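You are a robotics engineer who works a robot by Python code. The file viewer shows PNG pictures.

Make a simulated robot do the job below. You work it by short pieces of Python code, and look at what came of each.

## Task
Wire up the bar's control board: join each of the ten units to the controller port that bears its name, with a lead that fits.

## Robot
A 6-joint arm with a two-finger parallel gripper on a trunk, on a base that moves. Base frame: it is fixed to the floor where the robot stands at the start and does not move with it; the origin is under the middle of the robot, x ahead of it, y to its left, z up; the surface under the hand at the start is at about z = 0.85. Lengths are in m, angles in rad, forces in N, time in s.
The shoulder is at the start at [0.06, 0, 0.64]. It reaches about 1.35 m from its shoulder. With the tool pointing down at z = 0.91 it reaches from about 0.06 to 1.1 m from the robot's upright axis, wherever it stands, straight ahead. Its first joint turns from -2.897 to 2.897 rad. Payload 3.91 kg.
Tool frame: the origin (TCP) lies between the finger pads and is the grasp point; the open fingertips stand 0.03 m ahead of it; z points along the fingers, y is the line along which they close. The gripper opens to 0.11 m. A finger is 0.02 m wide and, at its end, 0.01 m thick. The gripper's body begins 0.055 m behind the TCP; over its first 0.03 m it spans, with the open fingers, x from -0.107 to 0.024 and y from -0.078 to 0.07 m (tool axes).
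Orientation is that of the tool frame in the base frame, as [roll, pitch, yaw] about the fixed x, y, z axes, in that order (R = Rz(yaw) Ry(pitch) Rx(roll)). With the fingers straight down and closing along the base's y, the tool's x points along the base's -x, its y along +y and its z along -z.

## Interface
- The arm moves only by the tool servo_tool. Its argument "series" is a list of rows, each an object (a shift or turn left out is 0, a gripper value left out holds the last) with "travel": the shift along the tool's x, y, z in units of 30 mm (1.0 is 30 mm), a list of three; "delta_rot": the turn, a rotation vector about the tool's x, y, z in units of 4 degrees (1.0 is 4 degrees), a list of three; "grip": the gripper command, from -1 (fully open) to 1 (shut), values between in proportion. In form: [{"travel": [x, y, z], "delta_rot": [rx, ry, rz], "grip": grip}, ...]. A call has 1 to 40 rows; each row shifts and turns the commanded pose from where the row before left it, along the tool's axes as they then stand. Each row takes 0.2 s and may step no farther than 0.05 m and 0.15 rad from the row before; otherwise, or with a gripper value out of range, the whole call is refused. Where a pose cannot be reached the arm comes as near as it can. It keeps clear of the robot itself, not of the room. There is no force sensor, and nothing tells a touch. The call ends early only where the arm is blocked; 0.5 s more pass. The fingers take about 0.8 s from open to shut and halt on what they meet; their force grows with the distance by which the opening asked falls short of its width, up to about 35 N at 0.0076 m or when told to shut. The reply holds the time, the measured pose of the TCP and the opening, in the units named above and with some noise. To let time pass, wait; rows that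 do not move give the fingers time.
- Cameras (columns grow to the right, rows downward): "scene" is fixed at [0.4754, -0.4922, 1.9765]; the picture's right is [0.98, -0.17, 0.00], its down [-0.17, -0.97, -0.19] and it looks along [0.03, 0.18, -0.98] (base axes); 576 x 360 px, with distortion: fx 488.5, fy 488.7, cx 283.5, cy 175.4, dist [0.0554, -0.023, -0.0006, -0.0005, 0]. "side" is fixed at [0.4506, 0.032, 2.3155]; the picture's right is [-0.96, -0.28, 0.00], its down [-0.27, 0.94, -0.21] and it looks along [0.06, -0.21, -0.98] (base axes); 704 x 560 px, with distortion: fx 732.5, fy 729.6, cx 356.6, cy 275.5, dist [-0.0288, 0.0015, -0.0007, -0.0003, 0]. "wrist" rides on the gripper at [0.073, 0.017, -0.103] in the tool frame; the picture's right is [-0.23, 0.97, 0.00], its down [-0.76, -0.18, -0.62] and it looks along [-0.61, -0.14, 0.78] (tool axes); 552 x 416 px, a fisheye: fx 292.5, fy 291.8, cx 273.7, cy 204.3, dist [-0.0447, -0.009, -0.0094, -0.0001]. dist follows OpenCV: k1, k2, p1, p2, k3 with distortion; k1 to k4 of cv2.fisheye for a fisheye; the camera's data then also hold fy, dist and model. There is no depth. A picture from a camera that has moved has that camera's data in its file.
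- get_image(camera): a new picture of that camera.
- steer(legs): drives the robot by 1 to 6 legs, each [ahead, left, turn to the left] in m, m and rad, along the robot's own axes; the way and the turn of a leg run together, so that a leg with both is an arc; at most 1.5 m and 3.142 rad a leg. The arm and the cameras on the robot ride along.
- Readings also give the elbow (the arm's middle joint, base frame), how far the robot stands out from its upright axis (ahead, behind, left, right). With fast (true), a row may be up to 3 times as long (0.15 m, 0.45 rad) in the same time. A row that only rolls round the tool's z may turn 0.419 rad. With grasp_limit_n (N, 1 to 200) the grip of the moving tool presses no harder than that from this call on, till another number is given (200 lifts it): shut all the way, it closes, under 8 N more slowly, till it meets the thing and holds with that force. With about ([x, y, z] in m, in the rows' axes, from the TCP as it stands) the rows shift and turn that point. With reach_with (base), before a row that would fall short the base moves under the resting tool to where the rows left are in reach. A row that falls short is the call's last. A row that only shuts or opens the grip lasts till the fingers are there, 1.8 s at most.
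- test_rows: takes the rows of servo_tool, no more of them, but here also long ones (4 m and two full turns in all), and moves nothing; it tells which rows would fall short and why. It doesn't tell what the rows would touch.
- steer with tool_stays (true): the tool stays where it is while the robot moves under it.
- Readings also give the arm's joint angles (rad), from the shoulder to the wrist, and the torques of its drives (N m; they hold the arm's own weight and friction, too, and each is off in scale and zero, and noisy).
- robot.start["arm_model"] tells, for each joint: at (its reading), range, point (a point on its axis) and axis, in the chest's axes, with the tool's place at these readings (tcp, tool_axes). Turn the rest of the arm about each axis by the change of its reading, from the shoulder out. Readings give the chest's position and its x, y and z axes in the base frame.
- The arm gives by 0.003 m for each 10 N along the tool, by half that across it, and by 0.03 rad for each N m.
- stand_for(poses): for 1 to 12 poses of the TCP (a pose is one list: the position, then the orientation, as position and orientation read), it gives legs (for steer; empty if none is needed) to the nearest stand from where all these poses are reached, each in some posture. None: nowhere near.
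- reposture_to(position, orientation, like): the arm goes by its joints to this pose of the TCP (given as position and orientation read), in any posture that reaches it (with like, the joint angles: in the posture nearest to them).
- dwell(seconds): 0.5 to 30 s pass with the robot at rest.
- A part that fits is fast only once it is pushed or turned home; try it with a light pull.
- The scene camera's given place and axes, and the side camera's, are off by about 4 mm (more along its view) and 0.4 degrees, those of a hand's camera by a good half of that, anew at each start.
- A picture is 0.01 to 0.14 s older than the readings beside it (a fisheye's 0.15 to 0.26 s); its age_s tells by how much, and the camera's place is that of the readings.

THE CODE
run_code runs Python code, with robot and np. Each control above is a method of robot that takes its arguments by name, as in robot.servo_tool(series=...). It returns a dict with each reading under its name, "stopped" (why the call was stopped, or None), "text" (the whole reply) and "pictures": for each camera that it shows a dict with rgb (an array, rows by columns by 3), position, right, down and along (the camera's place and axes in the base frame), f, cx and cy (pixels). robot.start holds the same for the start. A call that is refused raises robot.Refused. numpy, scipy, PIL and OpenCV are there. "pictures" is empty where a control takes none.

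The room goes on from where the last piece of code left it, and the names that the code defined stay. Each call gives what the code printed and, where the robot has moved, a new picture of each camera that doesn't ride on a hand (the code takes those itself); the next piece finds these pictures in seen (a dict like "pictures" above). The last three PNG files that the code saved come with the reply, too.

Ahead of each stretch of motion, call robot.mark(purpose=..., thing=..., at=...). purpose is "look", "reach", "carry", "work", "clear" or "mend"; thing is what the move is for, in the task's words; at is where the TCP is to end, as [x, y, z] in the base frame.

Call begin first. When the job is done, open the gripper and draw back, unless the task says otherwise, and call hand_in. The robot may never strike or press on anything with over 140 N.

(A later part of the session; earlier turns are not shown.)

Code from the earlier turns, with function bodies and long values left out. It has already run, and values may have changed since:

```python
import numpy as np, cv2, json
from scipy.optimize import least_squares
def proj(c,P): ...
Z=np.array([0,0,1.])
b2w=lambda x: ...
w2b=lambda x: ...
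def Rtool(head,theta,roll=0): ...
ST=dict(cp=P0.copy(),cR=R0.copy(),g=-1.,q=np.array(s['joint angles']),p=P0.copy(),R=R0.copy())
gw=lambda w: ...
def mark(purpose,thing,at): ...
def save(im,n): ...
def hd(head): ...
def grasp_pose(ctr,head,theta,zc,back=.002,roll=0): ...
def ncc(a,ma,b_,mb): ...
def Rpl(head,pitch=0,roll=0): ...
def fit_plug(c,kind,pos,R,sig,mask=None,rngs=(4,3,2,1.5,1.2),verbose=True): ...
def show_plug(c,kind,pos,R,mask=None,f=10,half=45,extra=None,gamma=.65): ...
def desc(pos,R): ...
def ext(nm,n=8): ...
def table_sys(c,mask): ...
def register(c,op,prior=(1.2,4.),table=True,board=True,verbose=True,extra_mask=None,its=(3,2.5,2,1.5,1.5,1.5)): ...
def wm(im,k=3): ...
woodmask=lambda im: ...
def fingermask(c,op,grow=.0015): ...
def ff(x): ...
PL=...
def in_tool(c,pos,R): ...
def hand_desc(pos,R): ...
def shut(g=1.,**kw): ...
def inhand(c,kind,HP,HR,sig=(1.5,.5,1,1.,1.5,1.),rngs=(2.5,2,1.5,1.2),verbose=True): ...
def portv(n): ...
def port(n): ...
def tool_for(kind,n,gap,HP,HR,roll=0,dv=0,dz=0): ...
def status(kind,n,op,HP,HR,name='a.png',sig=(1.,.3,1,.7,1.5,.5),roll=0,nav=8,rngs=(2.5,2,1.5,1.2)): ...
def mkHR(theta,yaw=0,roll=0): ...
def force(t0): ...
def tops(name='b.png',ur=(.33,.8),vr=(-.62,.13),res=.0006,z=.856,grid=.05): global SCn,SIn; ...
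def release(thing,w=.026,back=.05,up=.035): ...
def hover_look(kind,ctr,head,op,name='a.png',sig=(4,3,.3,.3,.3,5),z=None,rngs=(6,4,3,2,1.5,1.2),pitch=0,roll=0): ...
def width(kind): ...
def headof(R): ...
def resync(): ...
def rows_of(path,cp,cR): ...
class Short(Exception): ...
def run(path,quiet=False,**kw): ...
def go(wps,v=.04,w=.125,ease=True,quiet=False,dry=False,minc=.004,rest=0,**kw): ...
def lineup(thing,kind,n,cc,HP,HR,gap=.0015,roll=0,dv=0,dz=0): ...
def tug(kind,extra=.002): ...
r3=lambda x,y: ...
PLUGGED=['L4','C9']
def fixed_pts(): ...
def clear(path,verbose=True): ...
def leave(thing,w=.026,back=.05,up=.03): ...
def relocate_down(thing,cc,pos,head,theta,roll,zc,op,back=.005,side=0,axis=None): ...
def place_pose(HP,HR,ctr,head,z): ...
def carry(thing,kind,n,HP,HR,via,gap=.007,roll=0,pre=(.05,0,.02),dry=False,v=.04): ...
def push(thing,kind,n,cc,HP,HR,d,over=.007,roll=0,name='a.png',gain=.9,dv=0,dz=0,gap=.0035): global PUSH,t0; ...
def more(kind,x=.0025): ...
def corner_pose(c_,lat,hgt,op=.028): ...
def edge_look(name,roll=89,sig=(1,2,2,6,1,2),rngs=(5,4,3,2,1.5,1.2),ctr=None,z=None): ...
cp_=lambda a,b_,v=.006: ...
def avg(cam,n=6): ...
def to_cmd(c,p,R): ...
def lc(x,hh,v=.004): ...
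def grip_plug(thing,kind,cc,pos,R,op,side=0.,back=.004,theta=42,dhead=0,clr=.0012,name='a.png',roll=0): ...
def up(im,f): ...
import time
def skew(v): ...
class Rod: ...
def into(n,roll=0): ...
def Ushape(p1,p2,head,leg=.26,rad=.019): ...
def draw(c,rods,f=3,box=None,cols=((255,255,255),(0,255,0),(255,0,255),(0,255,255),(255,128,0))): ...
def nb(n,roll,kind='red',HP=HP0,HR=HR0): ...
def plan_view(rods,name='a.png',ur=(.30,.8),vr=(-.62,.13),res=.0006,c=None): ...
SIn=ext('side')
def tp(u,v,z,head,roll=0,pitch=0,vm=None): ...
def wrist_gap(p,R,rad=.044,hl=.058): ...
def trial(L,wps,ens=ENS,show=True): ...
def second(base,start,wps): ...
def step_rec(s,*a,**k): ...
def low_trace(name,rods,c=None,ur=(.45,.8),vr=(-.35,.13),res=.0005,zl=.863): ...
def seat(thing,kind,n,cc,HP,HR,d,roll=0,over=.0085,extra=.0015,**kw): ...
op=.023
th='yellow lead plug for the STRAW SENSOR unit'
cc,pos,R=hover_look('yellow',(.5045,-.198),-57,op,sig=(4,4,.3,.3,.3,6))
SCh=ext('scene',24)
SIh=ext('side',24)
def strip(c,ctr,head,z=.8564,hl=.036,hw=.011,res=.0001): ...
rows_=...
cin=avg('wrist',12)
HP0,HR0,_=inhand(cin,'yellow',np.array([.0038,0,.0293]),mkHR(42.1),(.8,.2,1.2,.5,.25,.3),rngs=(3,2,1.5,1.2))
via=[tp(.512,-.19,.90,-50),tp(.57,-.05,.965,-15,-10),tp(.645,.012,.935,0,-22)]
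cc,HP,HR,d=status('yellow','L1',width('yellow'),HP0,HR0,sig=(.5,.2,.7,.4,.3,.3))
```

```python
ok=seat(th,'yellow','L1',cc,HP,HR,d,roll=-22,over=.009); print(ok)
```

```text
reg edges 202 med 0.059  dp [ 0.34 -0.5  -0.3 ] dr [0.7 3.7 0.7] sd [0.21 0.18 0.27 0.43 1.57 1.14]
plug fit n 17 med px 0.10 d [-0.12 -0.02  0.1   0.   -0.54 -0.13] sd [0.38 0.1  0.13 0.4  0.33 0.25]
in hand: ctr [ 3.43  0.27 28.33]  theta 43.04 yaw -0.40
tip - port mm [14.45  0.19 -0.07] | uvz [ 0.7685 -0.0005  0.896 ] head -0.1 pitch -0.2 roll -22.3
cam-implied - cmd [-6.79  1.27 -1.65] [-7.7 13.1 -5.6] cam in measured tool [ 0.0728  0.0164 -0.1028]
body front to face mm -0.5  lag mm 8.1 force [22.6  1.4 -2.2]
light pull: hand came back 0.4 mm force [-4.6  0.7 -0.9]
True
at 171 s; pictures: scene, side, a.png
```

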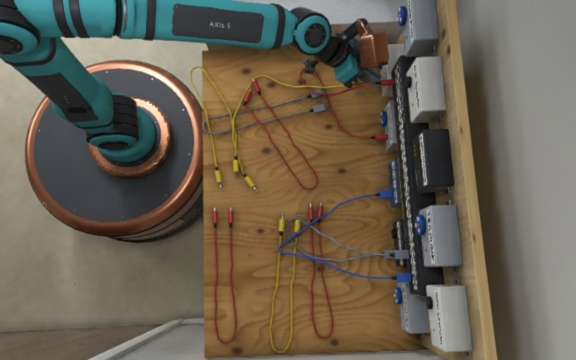

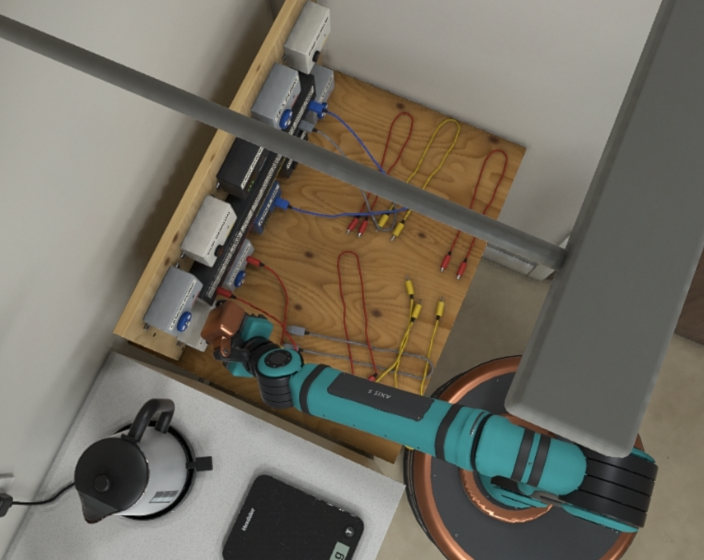

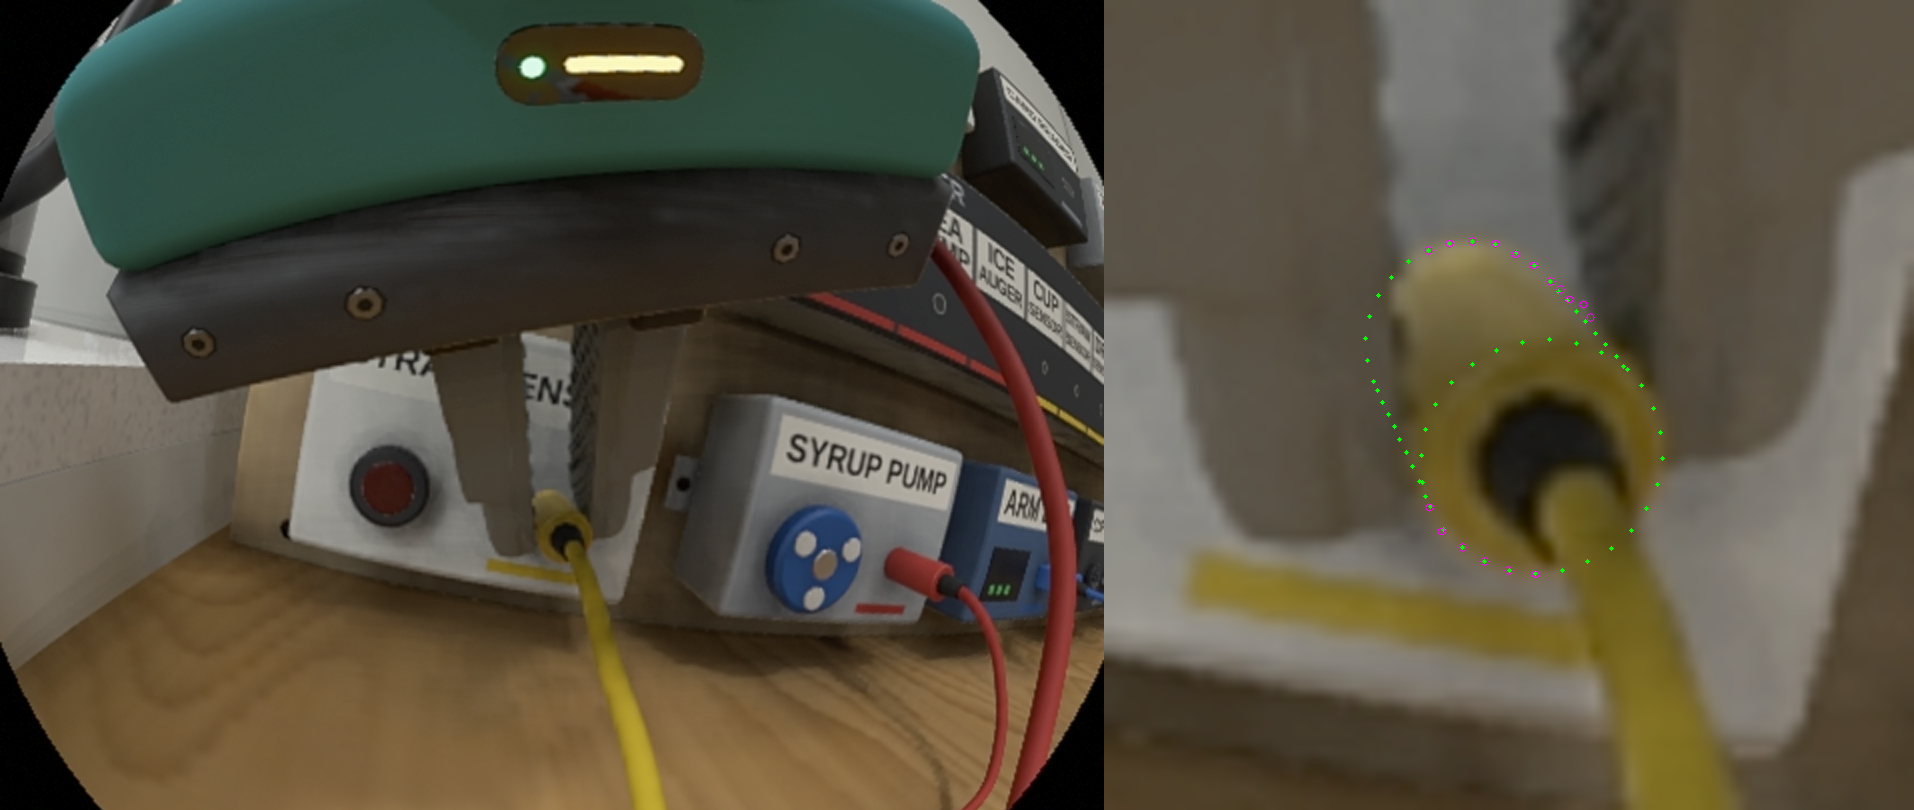

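```python
PLUGGED.append('L1')
LB=[(.6225,-.296),(.619,-.32),(.619,-.40),(.621,-.44),(.632,-.50),(.638,-.54),(.633,-.563),(.617,-.571),(.60,-.563),(.594,-.53),(.597,-.47),(.603,-.42),(.602,-.35),(.601,-.296)]
E2=[dict(Lg=.08,Wp=.3,mu=.3),dict(Lg=.095,Wp=.2,mu=.4)]
a1=trial(LB,[(.625,-.28,.875,80),(.65,-.19,.93,50),(.66,-.12,1.0,10)]+into('C2'),E2)
a2=trial(LB,[(.625,-.28,.875,80),(.64,-.16,.95,50),(.65,-.05,1.1,10)]+into('U1'),E2)
a3=trial(LB[::-1],[(.60,-.28,.875,90),(.59,-.19,.92,60),(.62,-.11,1.0,10)]+into('C2'),E2)
a4=trial(LB[::-1],[(.60,-.28,.875,90),(.58,-.14,.93,60),(.60,-.03,1.1,10)]+into('U1'),E2)
SCn=ext('scene'); plan_view(a1+a2+a3+a4,c=SCn)
```

```text
0.543 -0.274 z0.856 h168 ; 0.486 -0.204 z0.856 h167  tips [[0.81, -0.21, 0.85], [0.76, -0.24, 0.85]]
0.553 -0.306 z0.856 h-113 ; 0.507 -0.246 z0.856 h-123  tips [[0.7, -0.07, 0.88], [0.7, -0.04, 0.89]]
0.667 -0.303 z0.856 h-43 ; 0.693 -0.262 z0.856 h-52  tips [[0.54, -0.06, 0.85], [0.54, -0.03, 0.85]]
0.668 -0.287 z0.856 h-79 ; 0.684 -0.251 z0.856 h-80  tips [[0.69, -0.01, 0.87], [0.68, 0.03, 0.88]]
at 171 s; pictures: a.png
```

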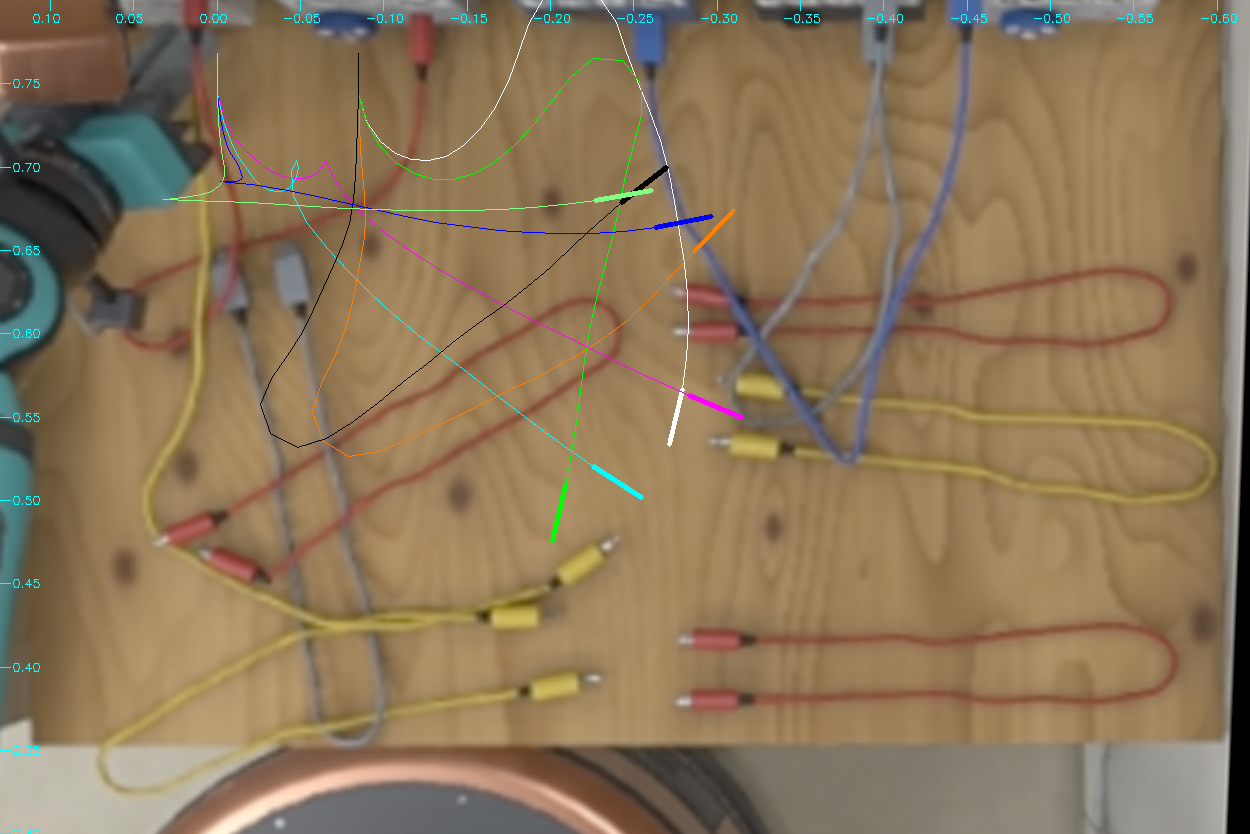

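```python
t1=time.time()
b1=trial(LB,[(.63,-.28,.875,78),(.66,-.20,.90,50),(.64,-.10,.95,20),(.56,-.03,1.05,-10)]+into('C2'),E2)
b2=trial(LB,[(.63,-.28,.875,78),(.66,-.20,.90,50),(.64,-.08,1.0,20),(.58,-.02,1.15,0)]+into('C2'),E2)
b3=trial(LB,[(.63,-.28,.875,78),(.66,-.20,.90,50),(.62,-.08,1.0,20),(.56,.0,1.12,0)]+into('U1'),E2)
print(time.time()-t1); plan_view(b1+b2+b3,c=SCn)
```

```text
0.551 -0.312 z0.856 h-114 ; 0.461 -0.241 z0.856 h-129  tips [[0.67, -0.07, 0.85], [0.66, -0.05, 0.85]]
0.570 -0.314 z0.856 h-83 ; 0.511 -0.252 z0.856 h-101  tips [[0.56, -0.03, 0.85], [0.58, 0.01, 0.86]]
0.554 -0.300 z0.856 h-111 ; 0.485 -0.234 z0.856 h-129  tips [[0.7, -0.06, 0.88], [0.69, -0.05, 0.89]]
15.918087720870972
at 171 s; pictures: a.png
```

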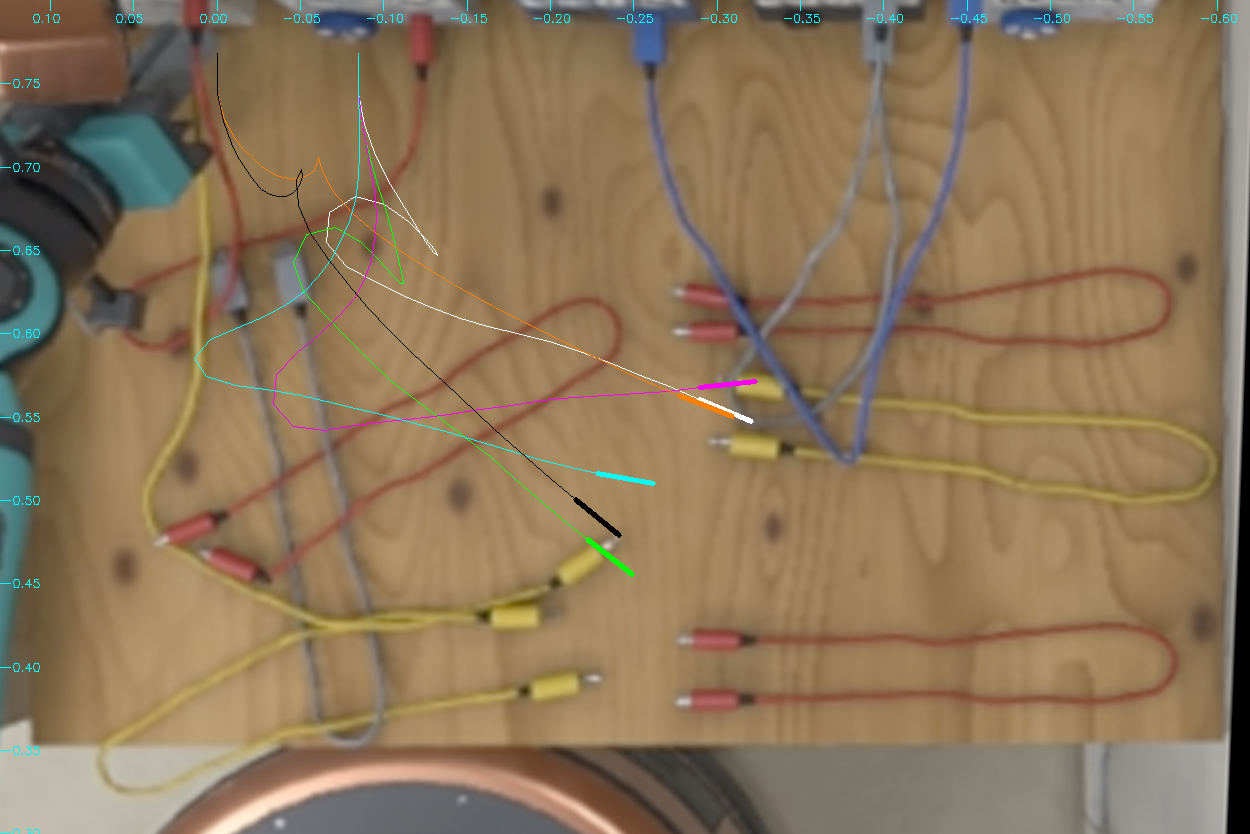

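```python
E3=E2+[dict(Lg=.075,Wp=.5,mu=.5)]
t1=time.time()
b1=trial(LB,[(.63,-.28,.875,78),(.66,-.20,.90,50),(.65,-.08,1.02,20),(.58,.03,1.25,0)]+into('C2'),E3)
b2=trial(LB,[(.63,-.28,.875,78),(.66,-.20,.90,50),(.65,-.08,1.02,20),(.56,.05,1.31,0)]+into('C2'),E3)
print(time.time()-t1); plan_view(b1+b2,c=SCn)
```

```text
0.560 -0.249 z0.856 h-80 ; 0.510 -0.232 z0.856 h-101 ; 0.561 -0.271 z0.855 h-85  tips [[0.6, 0.02, 0.85], [0.61, 0.02, 0.86], [0.6, -0.0, 0.85]]
0.540 -0.165 z0.856 h-80 ; 0.485 -0.150 z0.856 h-122 ; 0.554 -0.203 z0.855 h-77  tips [[0.66, 0.06, 0.85], [0.68, 0.05, 0.85], [0.63, 0.03, 0.85]]
19.385574340820312
at 171 s; pictures: a.png
```

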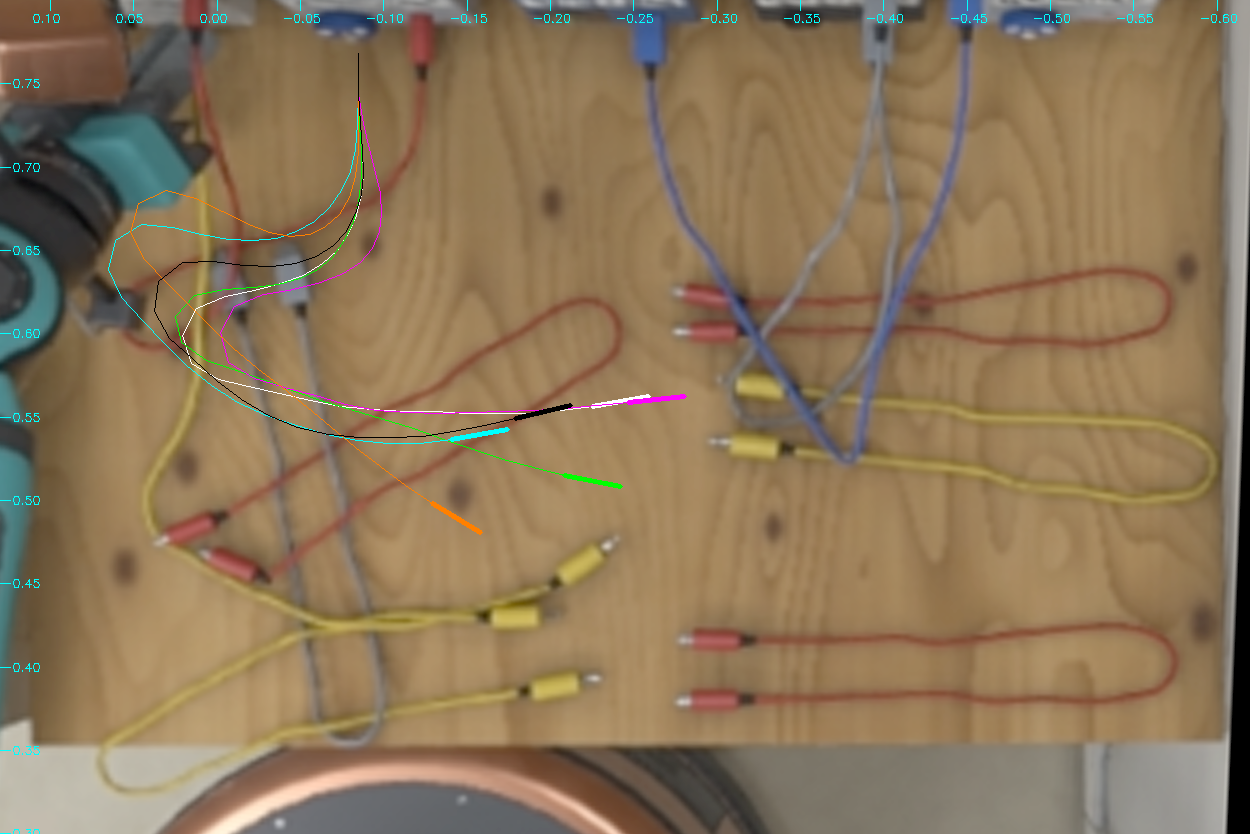

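```python
op=.022; th='red lead plug for the LEMON PUMP port'
p,R=grasp_pose((.6255,-.278),85,42,.851+.045,back=.0)
leave('yellow lead plug in the STRAW SENSOR unit',op)
wp=[(b2w([.62,.0,1.0]),Rtool(0,42,-8),None),(b2w([.60,-.16,1.01]),Rtool(45,42),None),(p+Z*.025,R,None),(p,R,None,.025)]
mark('reach',th,p-Z*.043); go(wp,rest=2,v=.045)
cc,pos,R=hover_look('red',(.6225,-.296),80,op,sig=(3,3,.3,.3,.3,5)); tops('b.png',ur=(.45,.8),vr=(-.6,-.15),res=.0005)
```

```text
opening 0.0215 t 172.0 None
rows 19 max dq 0.41 min|q6| 0.47 bad 0 q end [ 0.83  0.24  0.    1.69  0.67  1.74 -2.24]
clear wall 0.093 table 0.074 face 0.068 counter 0.060 plugs/knobs 0.065
t 177.1 tcp(b) [ 0.6222 -0.2949  0.9216] err mm [-1.9 -1.3 -1.9] rot mrad [ 0.7 -5.8 -2.4] open 0.0215
reg wood 9764 ncc 0.67  dp [-0.68  0.05  0.01] dr [ 6.8 -2.9 -0.1] sd [0.36 0.25 0.18 0.55 0.71 1.27]
cam-implied - cmd [-1.26  0.32 -0.6 ] [ 6.5 -8.4 -1.3] cam in measured tool [ 0.0714  0.0163 -0.1022]
plug fit n 38 med px 0.30 d [ 1.52  1.21 -0.23 -0.   -0.01 -0.11] sd [0.49 0.05 0.27 0.3  0.24 0.24]
uvz [ 0.6216 -0.2943  0.856 ] head 79.9 pitch 0.0 roll -0.0
at 177 s; pictures: scene, side, a.png, b.png
```

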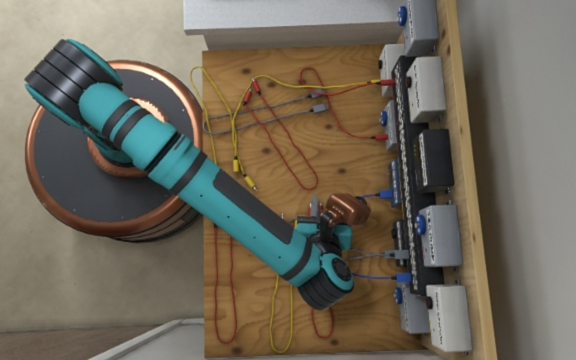

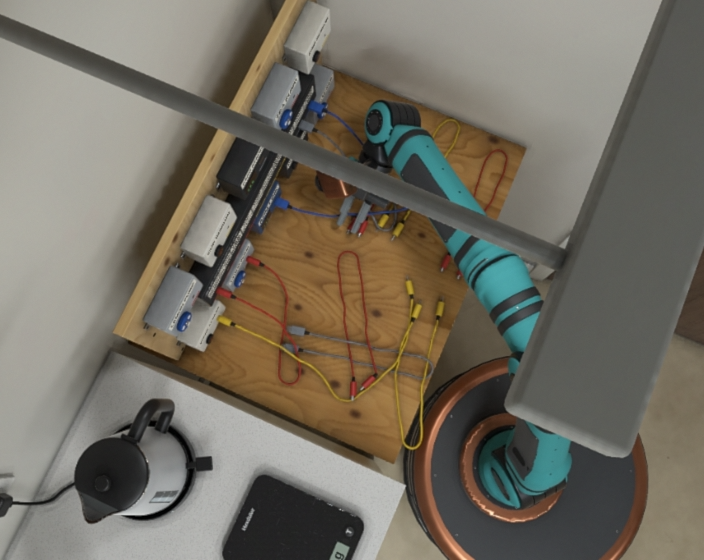

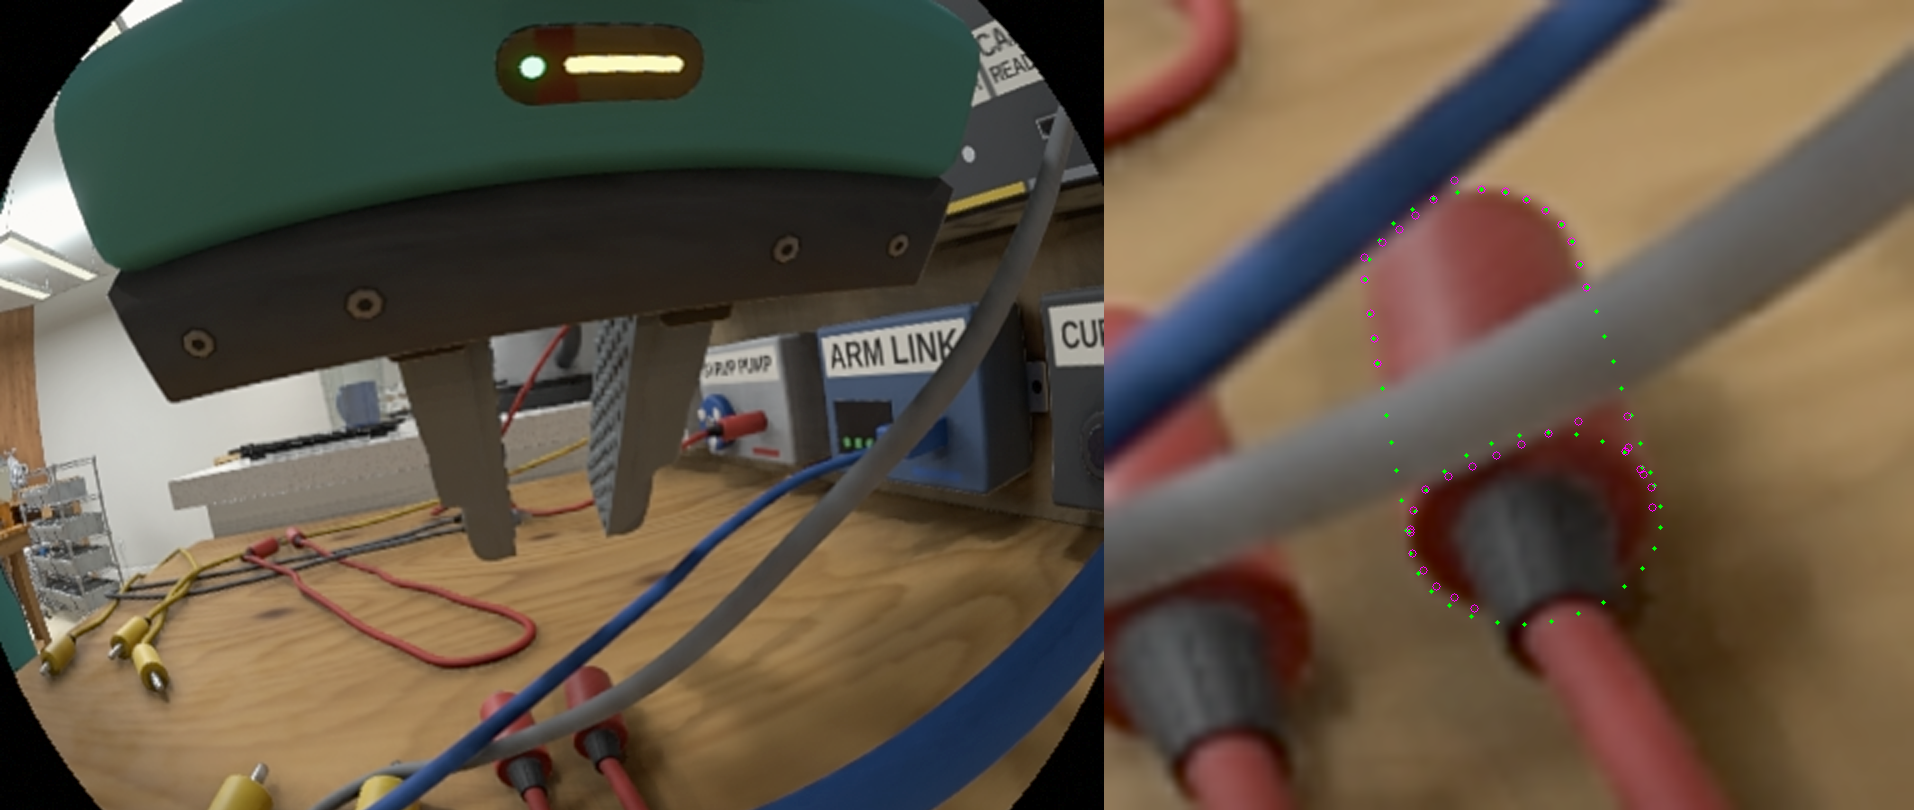

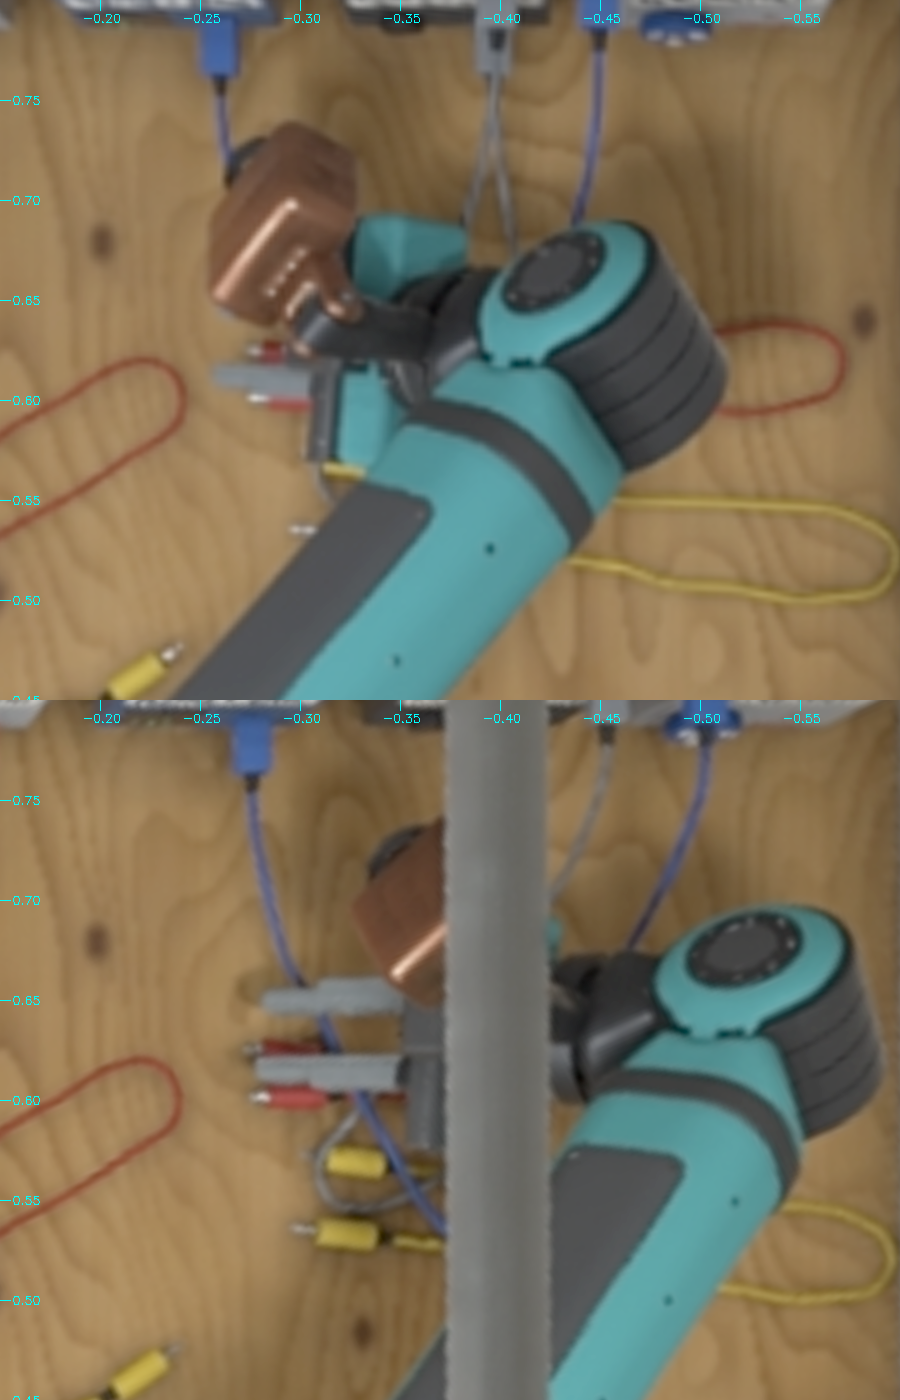

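```python
pos2,R2=fit_plug(cc,'red',b2w([.601,-.295,.8564]),Rpl(90),(2,3,.3,.3,.3,3),None,(4,3,2,1.5,1.2)); print(desc(pos2,R2))
def ray(c,px):
    "ray through a pixel (board frame), by local inversion of proj"
    o=c['position']; f=lambda a:proj(c,o+c['along']*np.cos(np.hypot(*a))+(c['right']*a[0]+c['down']*a[1])*np.sinc(np.hypot(*a)/np.pi))[0]-px
    a=least_squares(f,[.01,.01]).x; dvec=np.array(c['along'])*np.cos(np.hypot(*a))+(np.array(c['right'])*a[0]+np.array(c['down'])*a[1])*np.sinc(np.hypot(*a)/np.pi)
    return w2b(o),w2b(dvec)
wpx=lambda x,y:np.array([(1103-x+.5)/2-.5,(831-y+.5)/2-.5])   # from the turned 2x wrist picture
def along_curve(c,pxs,c2,curve2):
    "depth of wrist pixels from a polyline (u,v at z=.856) seen in a rectified view of c2"
    Q=proj(c2,b2w(np.c_[curve2,np.full(len(curve2),.856)])); Q=np.vstack([Q[i]*(1-t)+Q[i+1]*t for i in range(len(Q)-1) for t in np.arange(0,1,.02)]); out=[]
    for px in pxs:
        o,dv=ray(c,wpx(*px)); P=o+dv*np.arange(.03,.3,.0005)[:,None]; e=np.linalg.norm(proj(c2,b2w(P))[:,None]-Q[None],axis=2).min(1); out.append(P[e.argmin()])
    return np.array(out)
blue=np.array([(.76,-.275),(.72,-.279),(.69,-.287),(.665,-.296),(.65,-.307),(.63,-.317),(.60,-.332),(.575,-.346),(.55,-.361),(.535,-.372)])
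print(along_curve(cc,[(770,495),(700,555),(660,588),(600,640),(550,680),(480,738),(420,782)],SIn,blue).round(4))
save(np.hstack([show_plug(cc,'red',pos,R,None,f=7,half=55),show_plug(cc,'red',pos2,R2,None,f=7,half=55)[:770]]) if False else show_plug(cc,'red',pos2,R2,None,f=9,half=28),'a.png')
```

```text
plug fit n 36 med px 0.20 d [-2.69  0.48 -0.29  0.   -0.12  0.26] sd [0.46 0.06 0.27 0.3  0.22 0.24]
uvz [ 0.6005 -0.2977  0.8561] head 90.3 pitch 0.1 roll 0.0
[[ 0.6885 -0.2755  0.8947]
 [ 0.656  -0.2901  0.8887]
 [ 0.64   -0.3009  0.8877]
 [ 0.6216 -0.3114  0.8843]
 [ 0.6089 -0.3187  0.8821]
 [ 0.5933 -0.328   0.8785]
 [ 0.5814 -0.3351  0.876 ]]
at 177 s; pictures: a.png
```

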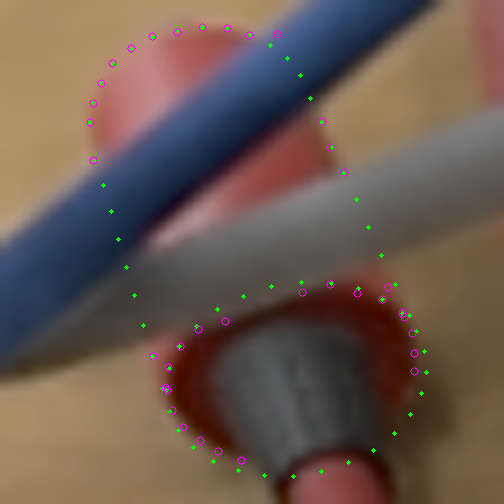

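```python
def grip_plug(thing,kind,cc,pos,R,op,side=0.,back=.004,theta=42,dhead=0,clr=.0012,name='a.png',roll=0,slide=None,sig=(1.,.2,1.2,.5,.4,.3)):
    "slide: list of (ahead,left,up) offsets passed on the way down"
    h_=headof(R); ctr=w2b(pos)[:2]+side*np.array([-np.sin(np.radians(h_)),np.cos(np.radians(h_))])
    hz=PL[kind]['box'][2]/2 if 'box' in PL[kind] else .0063
    pg,Rg=grasp_pose(ctr,h_+dhead,theta,min(pos[2]-hz,.8508)+clr,back=back,roll=roll); pc,Rc=to_cmd(cc,pg,Rg)
    mark('reach',thing,pc); g_=gw(op) if abs(op-ST['open'])>.003 else None
    if slide: w=[(pc+hd(h_+dhead)*a+hd(h_+dhead+90)*l+Z*u_,Rc,g_,.015) for a,l,u_ in slide]
    else: w=[(pc+Z*.018,Rc,g_)] if ST['cp'][2]>pc[2]+.024 else []
    go(w+[(pc,Rc,None,.01 if slide else .012)],quiet=True)
    HP=(pos-pg)@Rg; HP[1]=0; HP-=mkHR(theta)[:,2]*.0008; HR=mkHR(theta+.1)
    shut()
    global cin
    cin=avg('wrist',8); HP1,HR1,im=inhand(cin,kind,HP,HR,sig,rngs=(4,3,2,1.5,1.2)); print('expected',(HP*1e3).round(1))
    full=(255*(up(cin['rgb'],2)/255.)**.8).astype(np.uint8)[::-1,::-1]; save(np.hstack([full[:810],im[:810]]),name)
    return HP1,HR1
pos=b2w([.6216,-.295,.8563])
HP0,HR0=grip_plug(th,'red',cc,pos,R,op,side=-.005,back=.002,dhead=4,clr=.0015,slide=[(.017,0,.017),(.001,0,.013)])
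```

```text
opening 0.0118 t 179.6 None
plug fit n 18 med px 0.10 d [ 0.35  0.08  1.9   0.   -0.13 -0.19] sd [0.84 0.13 0.18 0.5  0.26 0.28]
in hand: ctr [ 3.81  0.08 28.05]  theta 42.23 yaw -0.19
expected [ 5.5  0.  29.1]
at 180 s; pictures: scene, side, a.png
```

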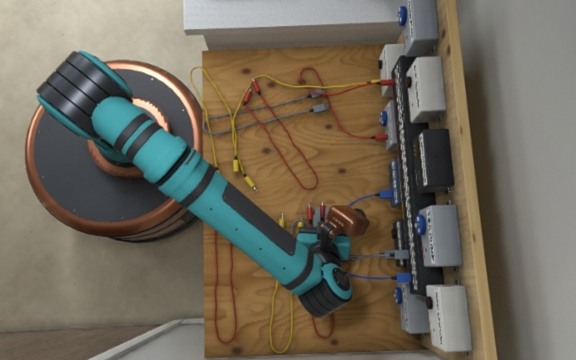

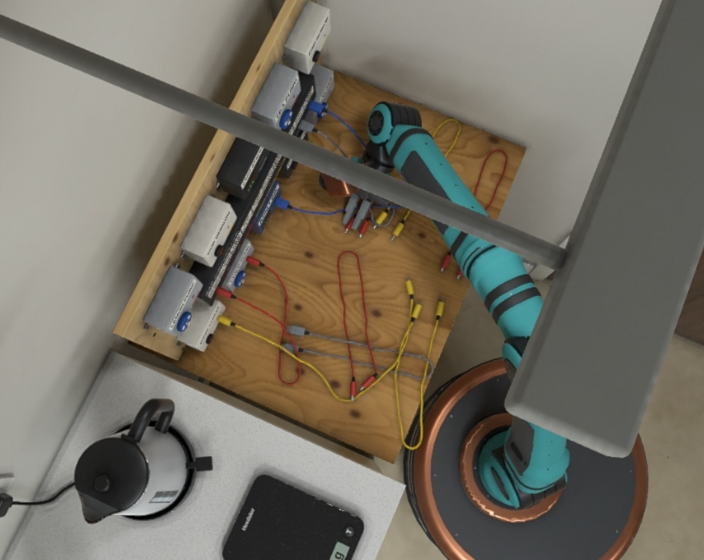

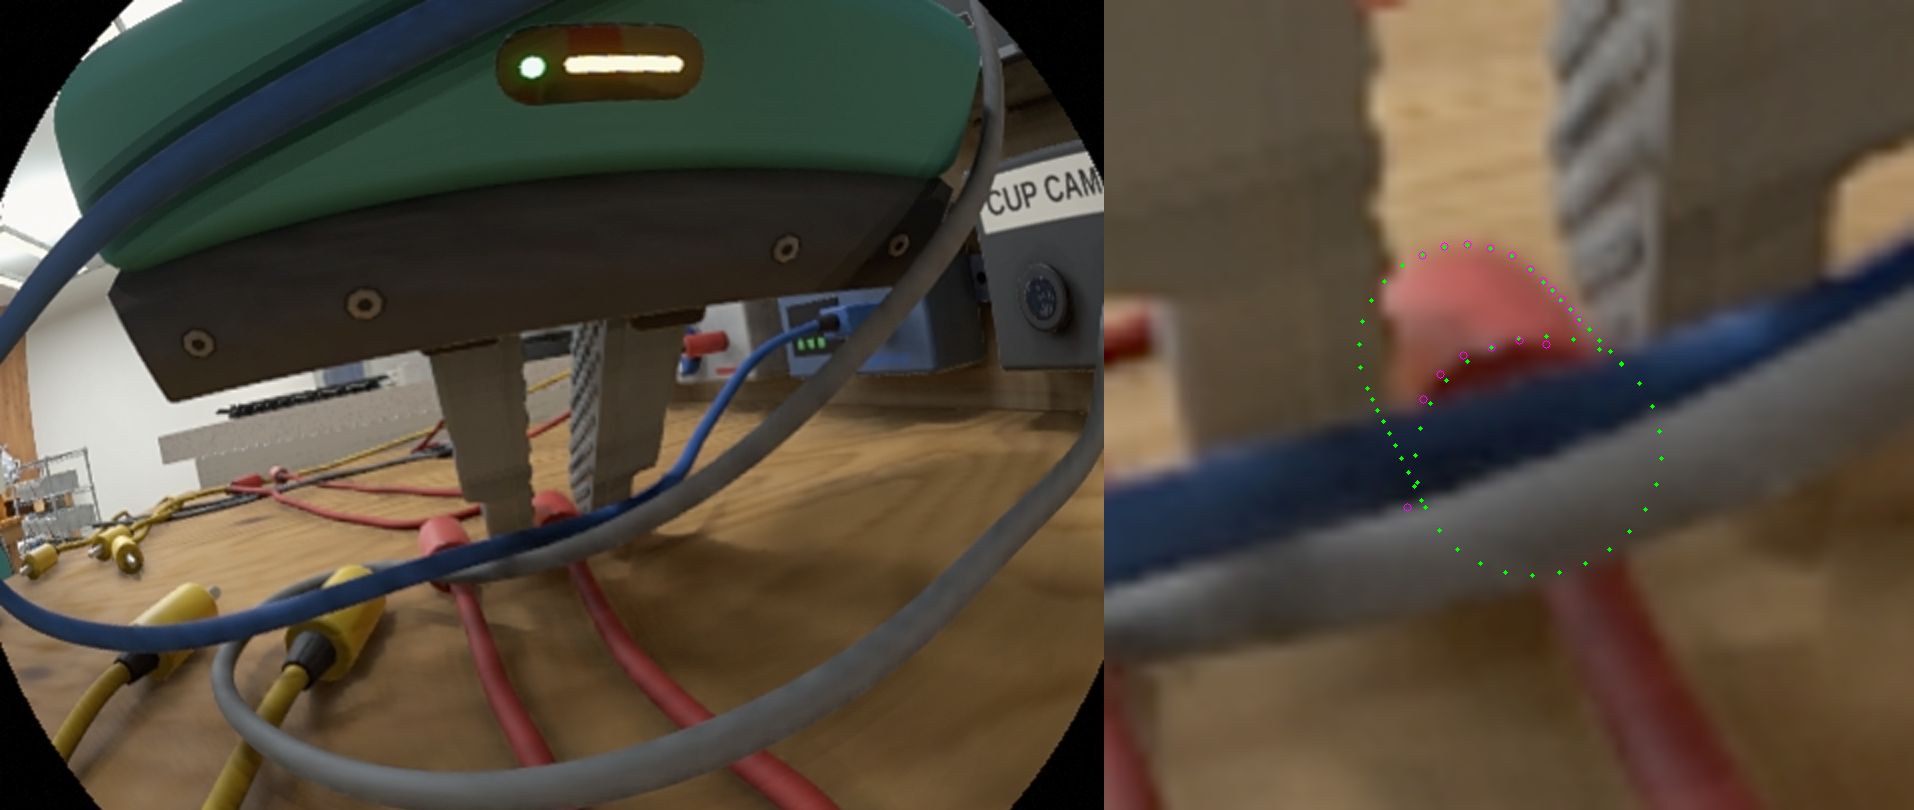

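```python
p1,_R=tool_for('red','C2',.006,HP0,HR0); mark('carry',th,p1)
wp=[tp(.628,-.291,.912,84,vm=.02),tp(.66,-.20,.92,55,vm=.03),tp(.65,-.08,1.02,20),tp(.585,.025,1.24,0)]
go(wp,v=.04,rest=1); tops('b.png'); c=avg('wrist',4); save((255*(up(c['rgb'],2)/255.)**.8).astype(np.uint8)[::-1,::-1],'a.png')
```

```text
rows 21 max dq 0.20 min|q6| 0.82 bad 0 q end [ 0.09 -0.35  0.    1.66 -0.04  1.    0.05]
clear wall 0.074 table 0.033 face 0.062 counter 0.175 plugs/knobs 0.058
t 184.1 tcp(b) [0.5665 0.0261 1.2586] err mm [-0.3  1.2 -3.1] rot mrad [-0.4 -5.2  0.6] open 0.0118
at 185 s; pictures: scene, side, b.png, a.png
```

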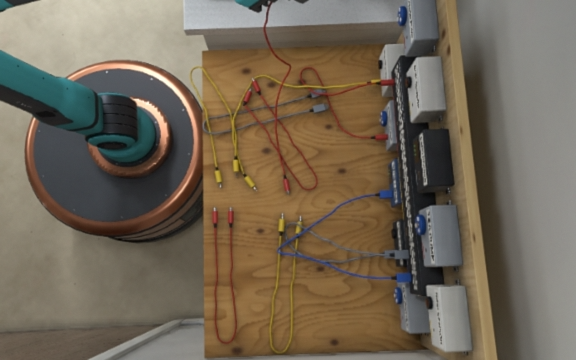

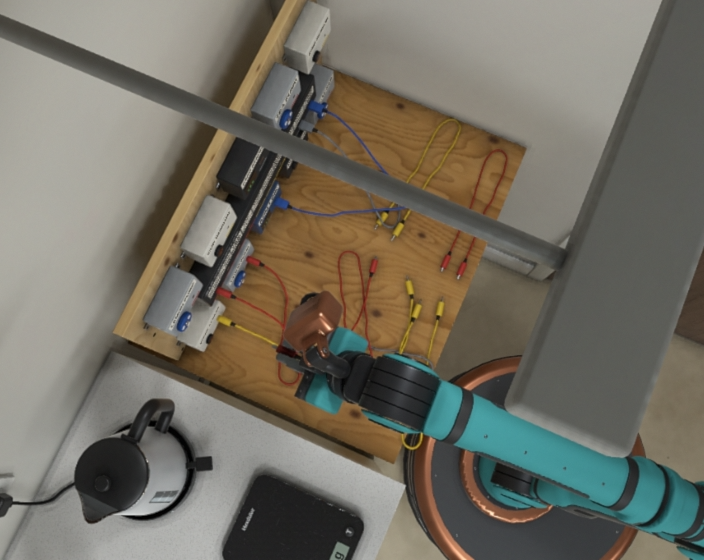

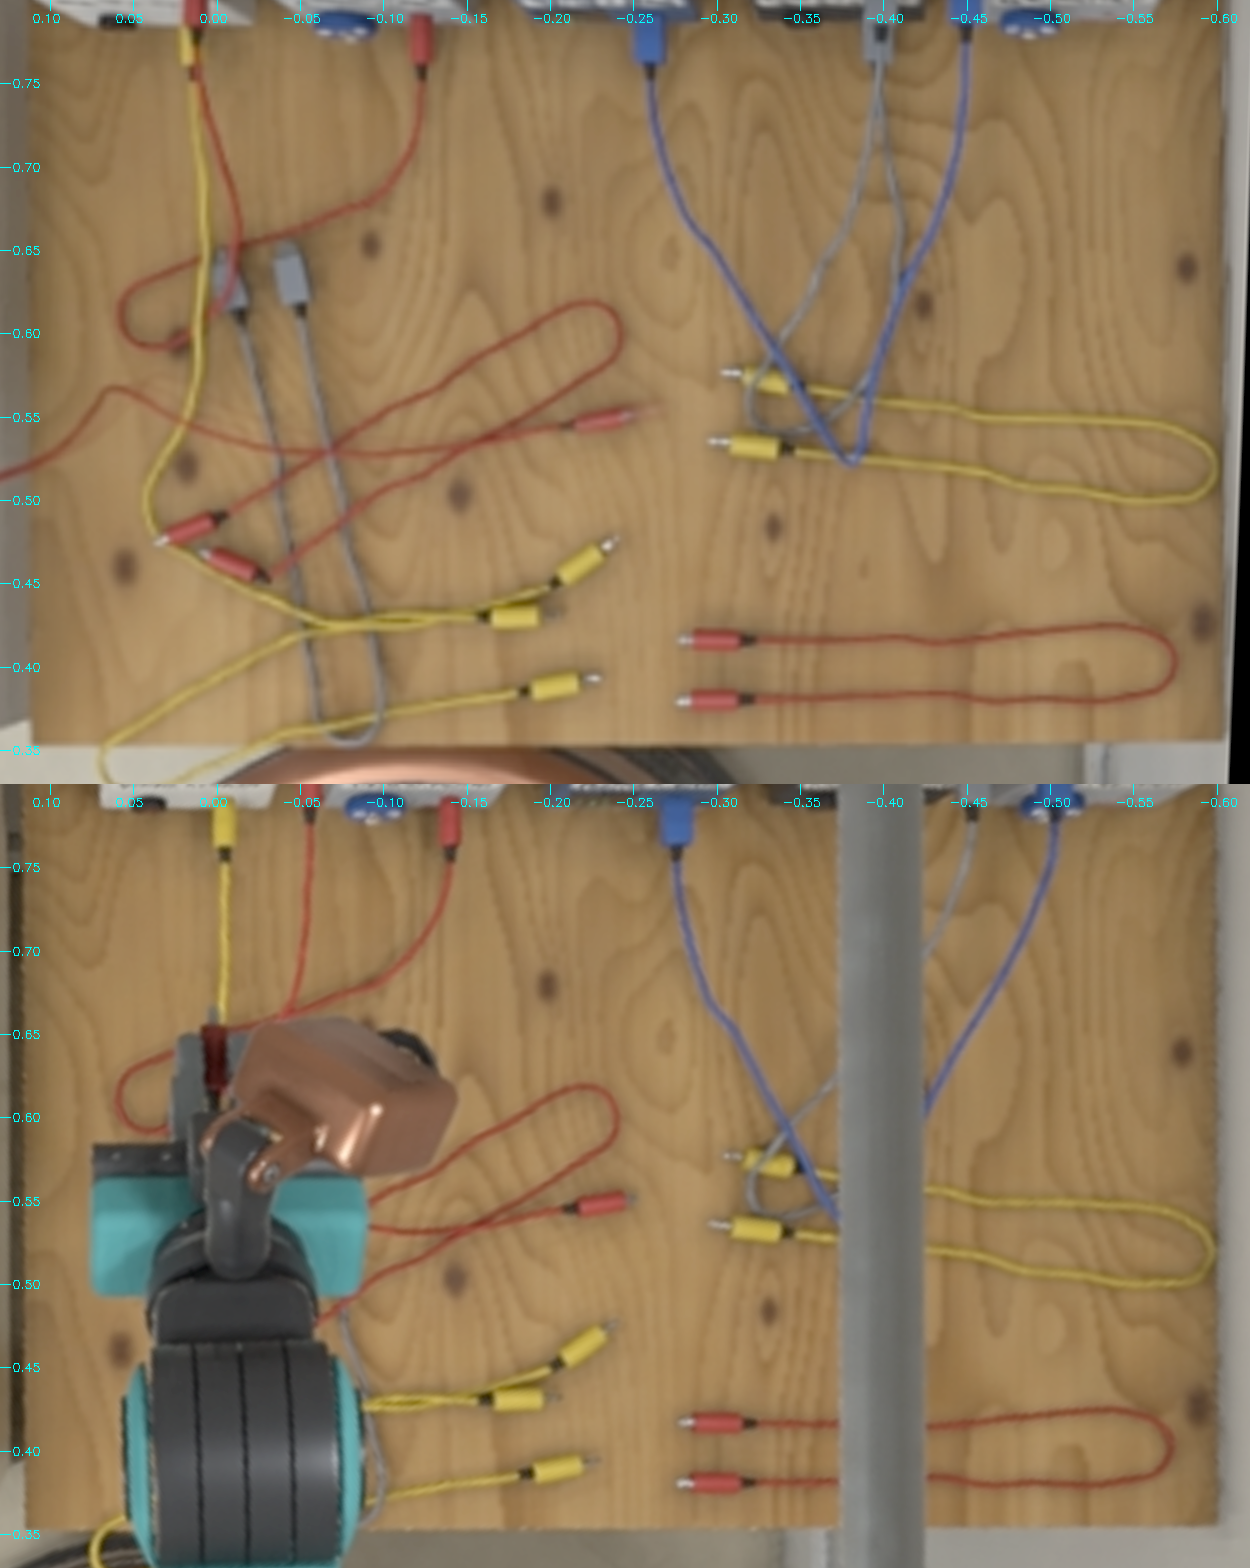

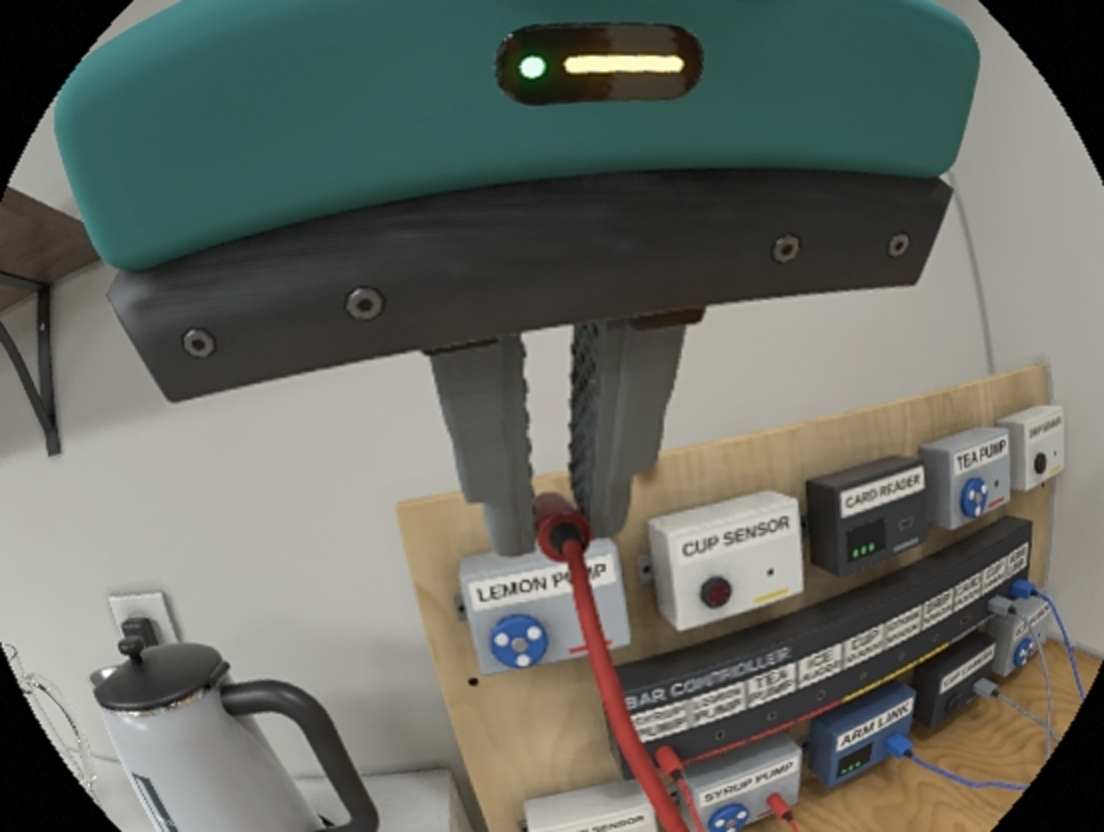

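```python
BIAS=np.array([.0008,.0015,-.003])
HP0,HR0,_=inhand(avg('wrist',10),'red',HP0,HR0,(.7,.2,1.,.5,.3,.3))
carry(th,'red','C2',HP0,HR0,[tp(.60,-.07,1.11,0)],gap=.006,v=.04)
cc,HP,HR,d=status('red','C2',width('red'),HP0,HR0,sig=(.5,.2,.7,.4,.3,.3))
```

```text
plug fit n 22 med px 0.21 d [ 0.92  0.12 -0.45 -0.    0.32  0.18] sd [0.62 0.09 0.16 0.5  0.24 0.24]
in hand: ctr [ 3.53  0.2  29.04]  theta 41.91 yaw -0.00
rows 15 max dq 0.08 min|q6| 0.53 bad 0 q end [ 0.32 -0.1   0.    1.9   0.27  0.53 -0.35]
clear wall 0.427 table 0.171 face 0.038 counter 0.161 plugs/knobs 0.039
t 188.4 tcp(b) [ 0.7317 -0.0856  1.0178] err mm [-0.7  1.1 -2.2] rot mrad [-7.  -5.7 -1.7] open 0.0118
reg edges 451 med 0.057  dp [ 0.07 -0.17 -0.26] dr [-0.3 -1.5 -0. ] sd [0.11 0.11 0.15 0.19 0.79 0.54]
plug fit n 19 med px 0.16 d [-0.01  0.09  0.35  0.   -0.15 -0.06] sd [0.46 0.1  0.14 0.4  0.24 0.25]
in hand: ctr [ 3.28  0.28 28.8 ]  theta 42.06 yaw -0.06
tip - port mm [-7.67  0.61  0.43] | uvz [ 0.7508 -0.0844  0.9952] head -0.2 pitch 0.5 roll -0.4
cam-implied - cmd [-1.01  2.27 -3.27] [-6.9 -6.7 -1.9] cam in measured tool [ 0.074   0.0181 -0.1024]
at 188 s; pictures: scene, side, a.png
```

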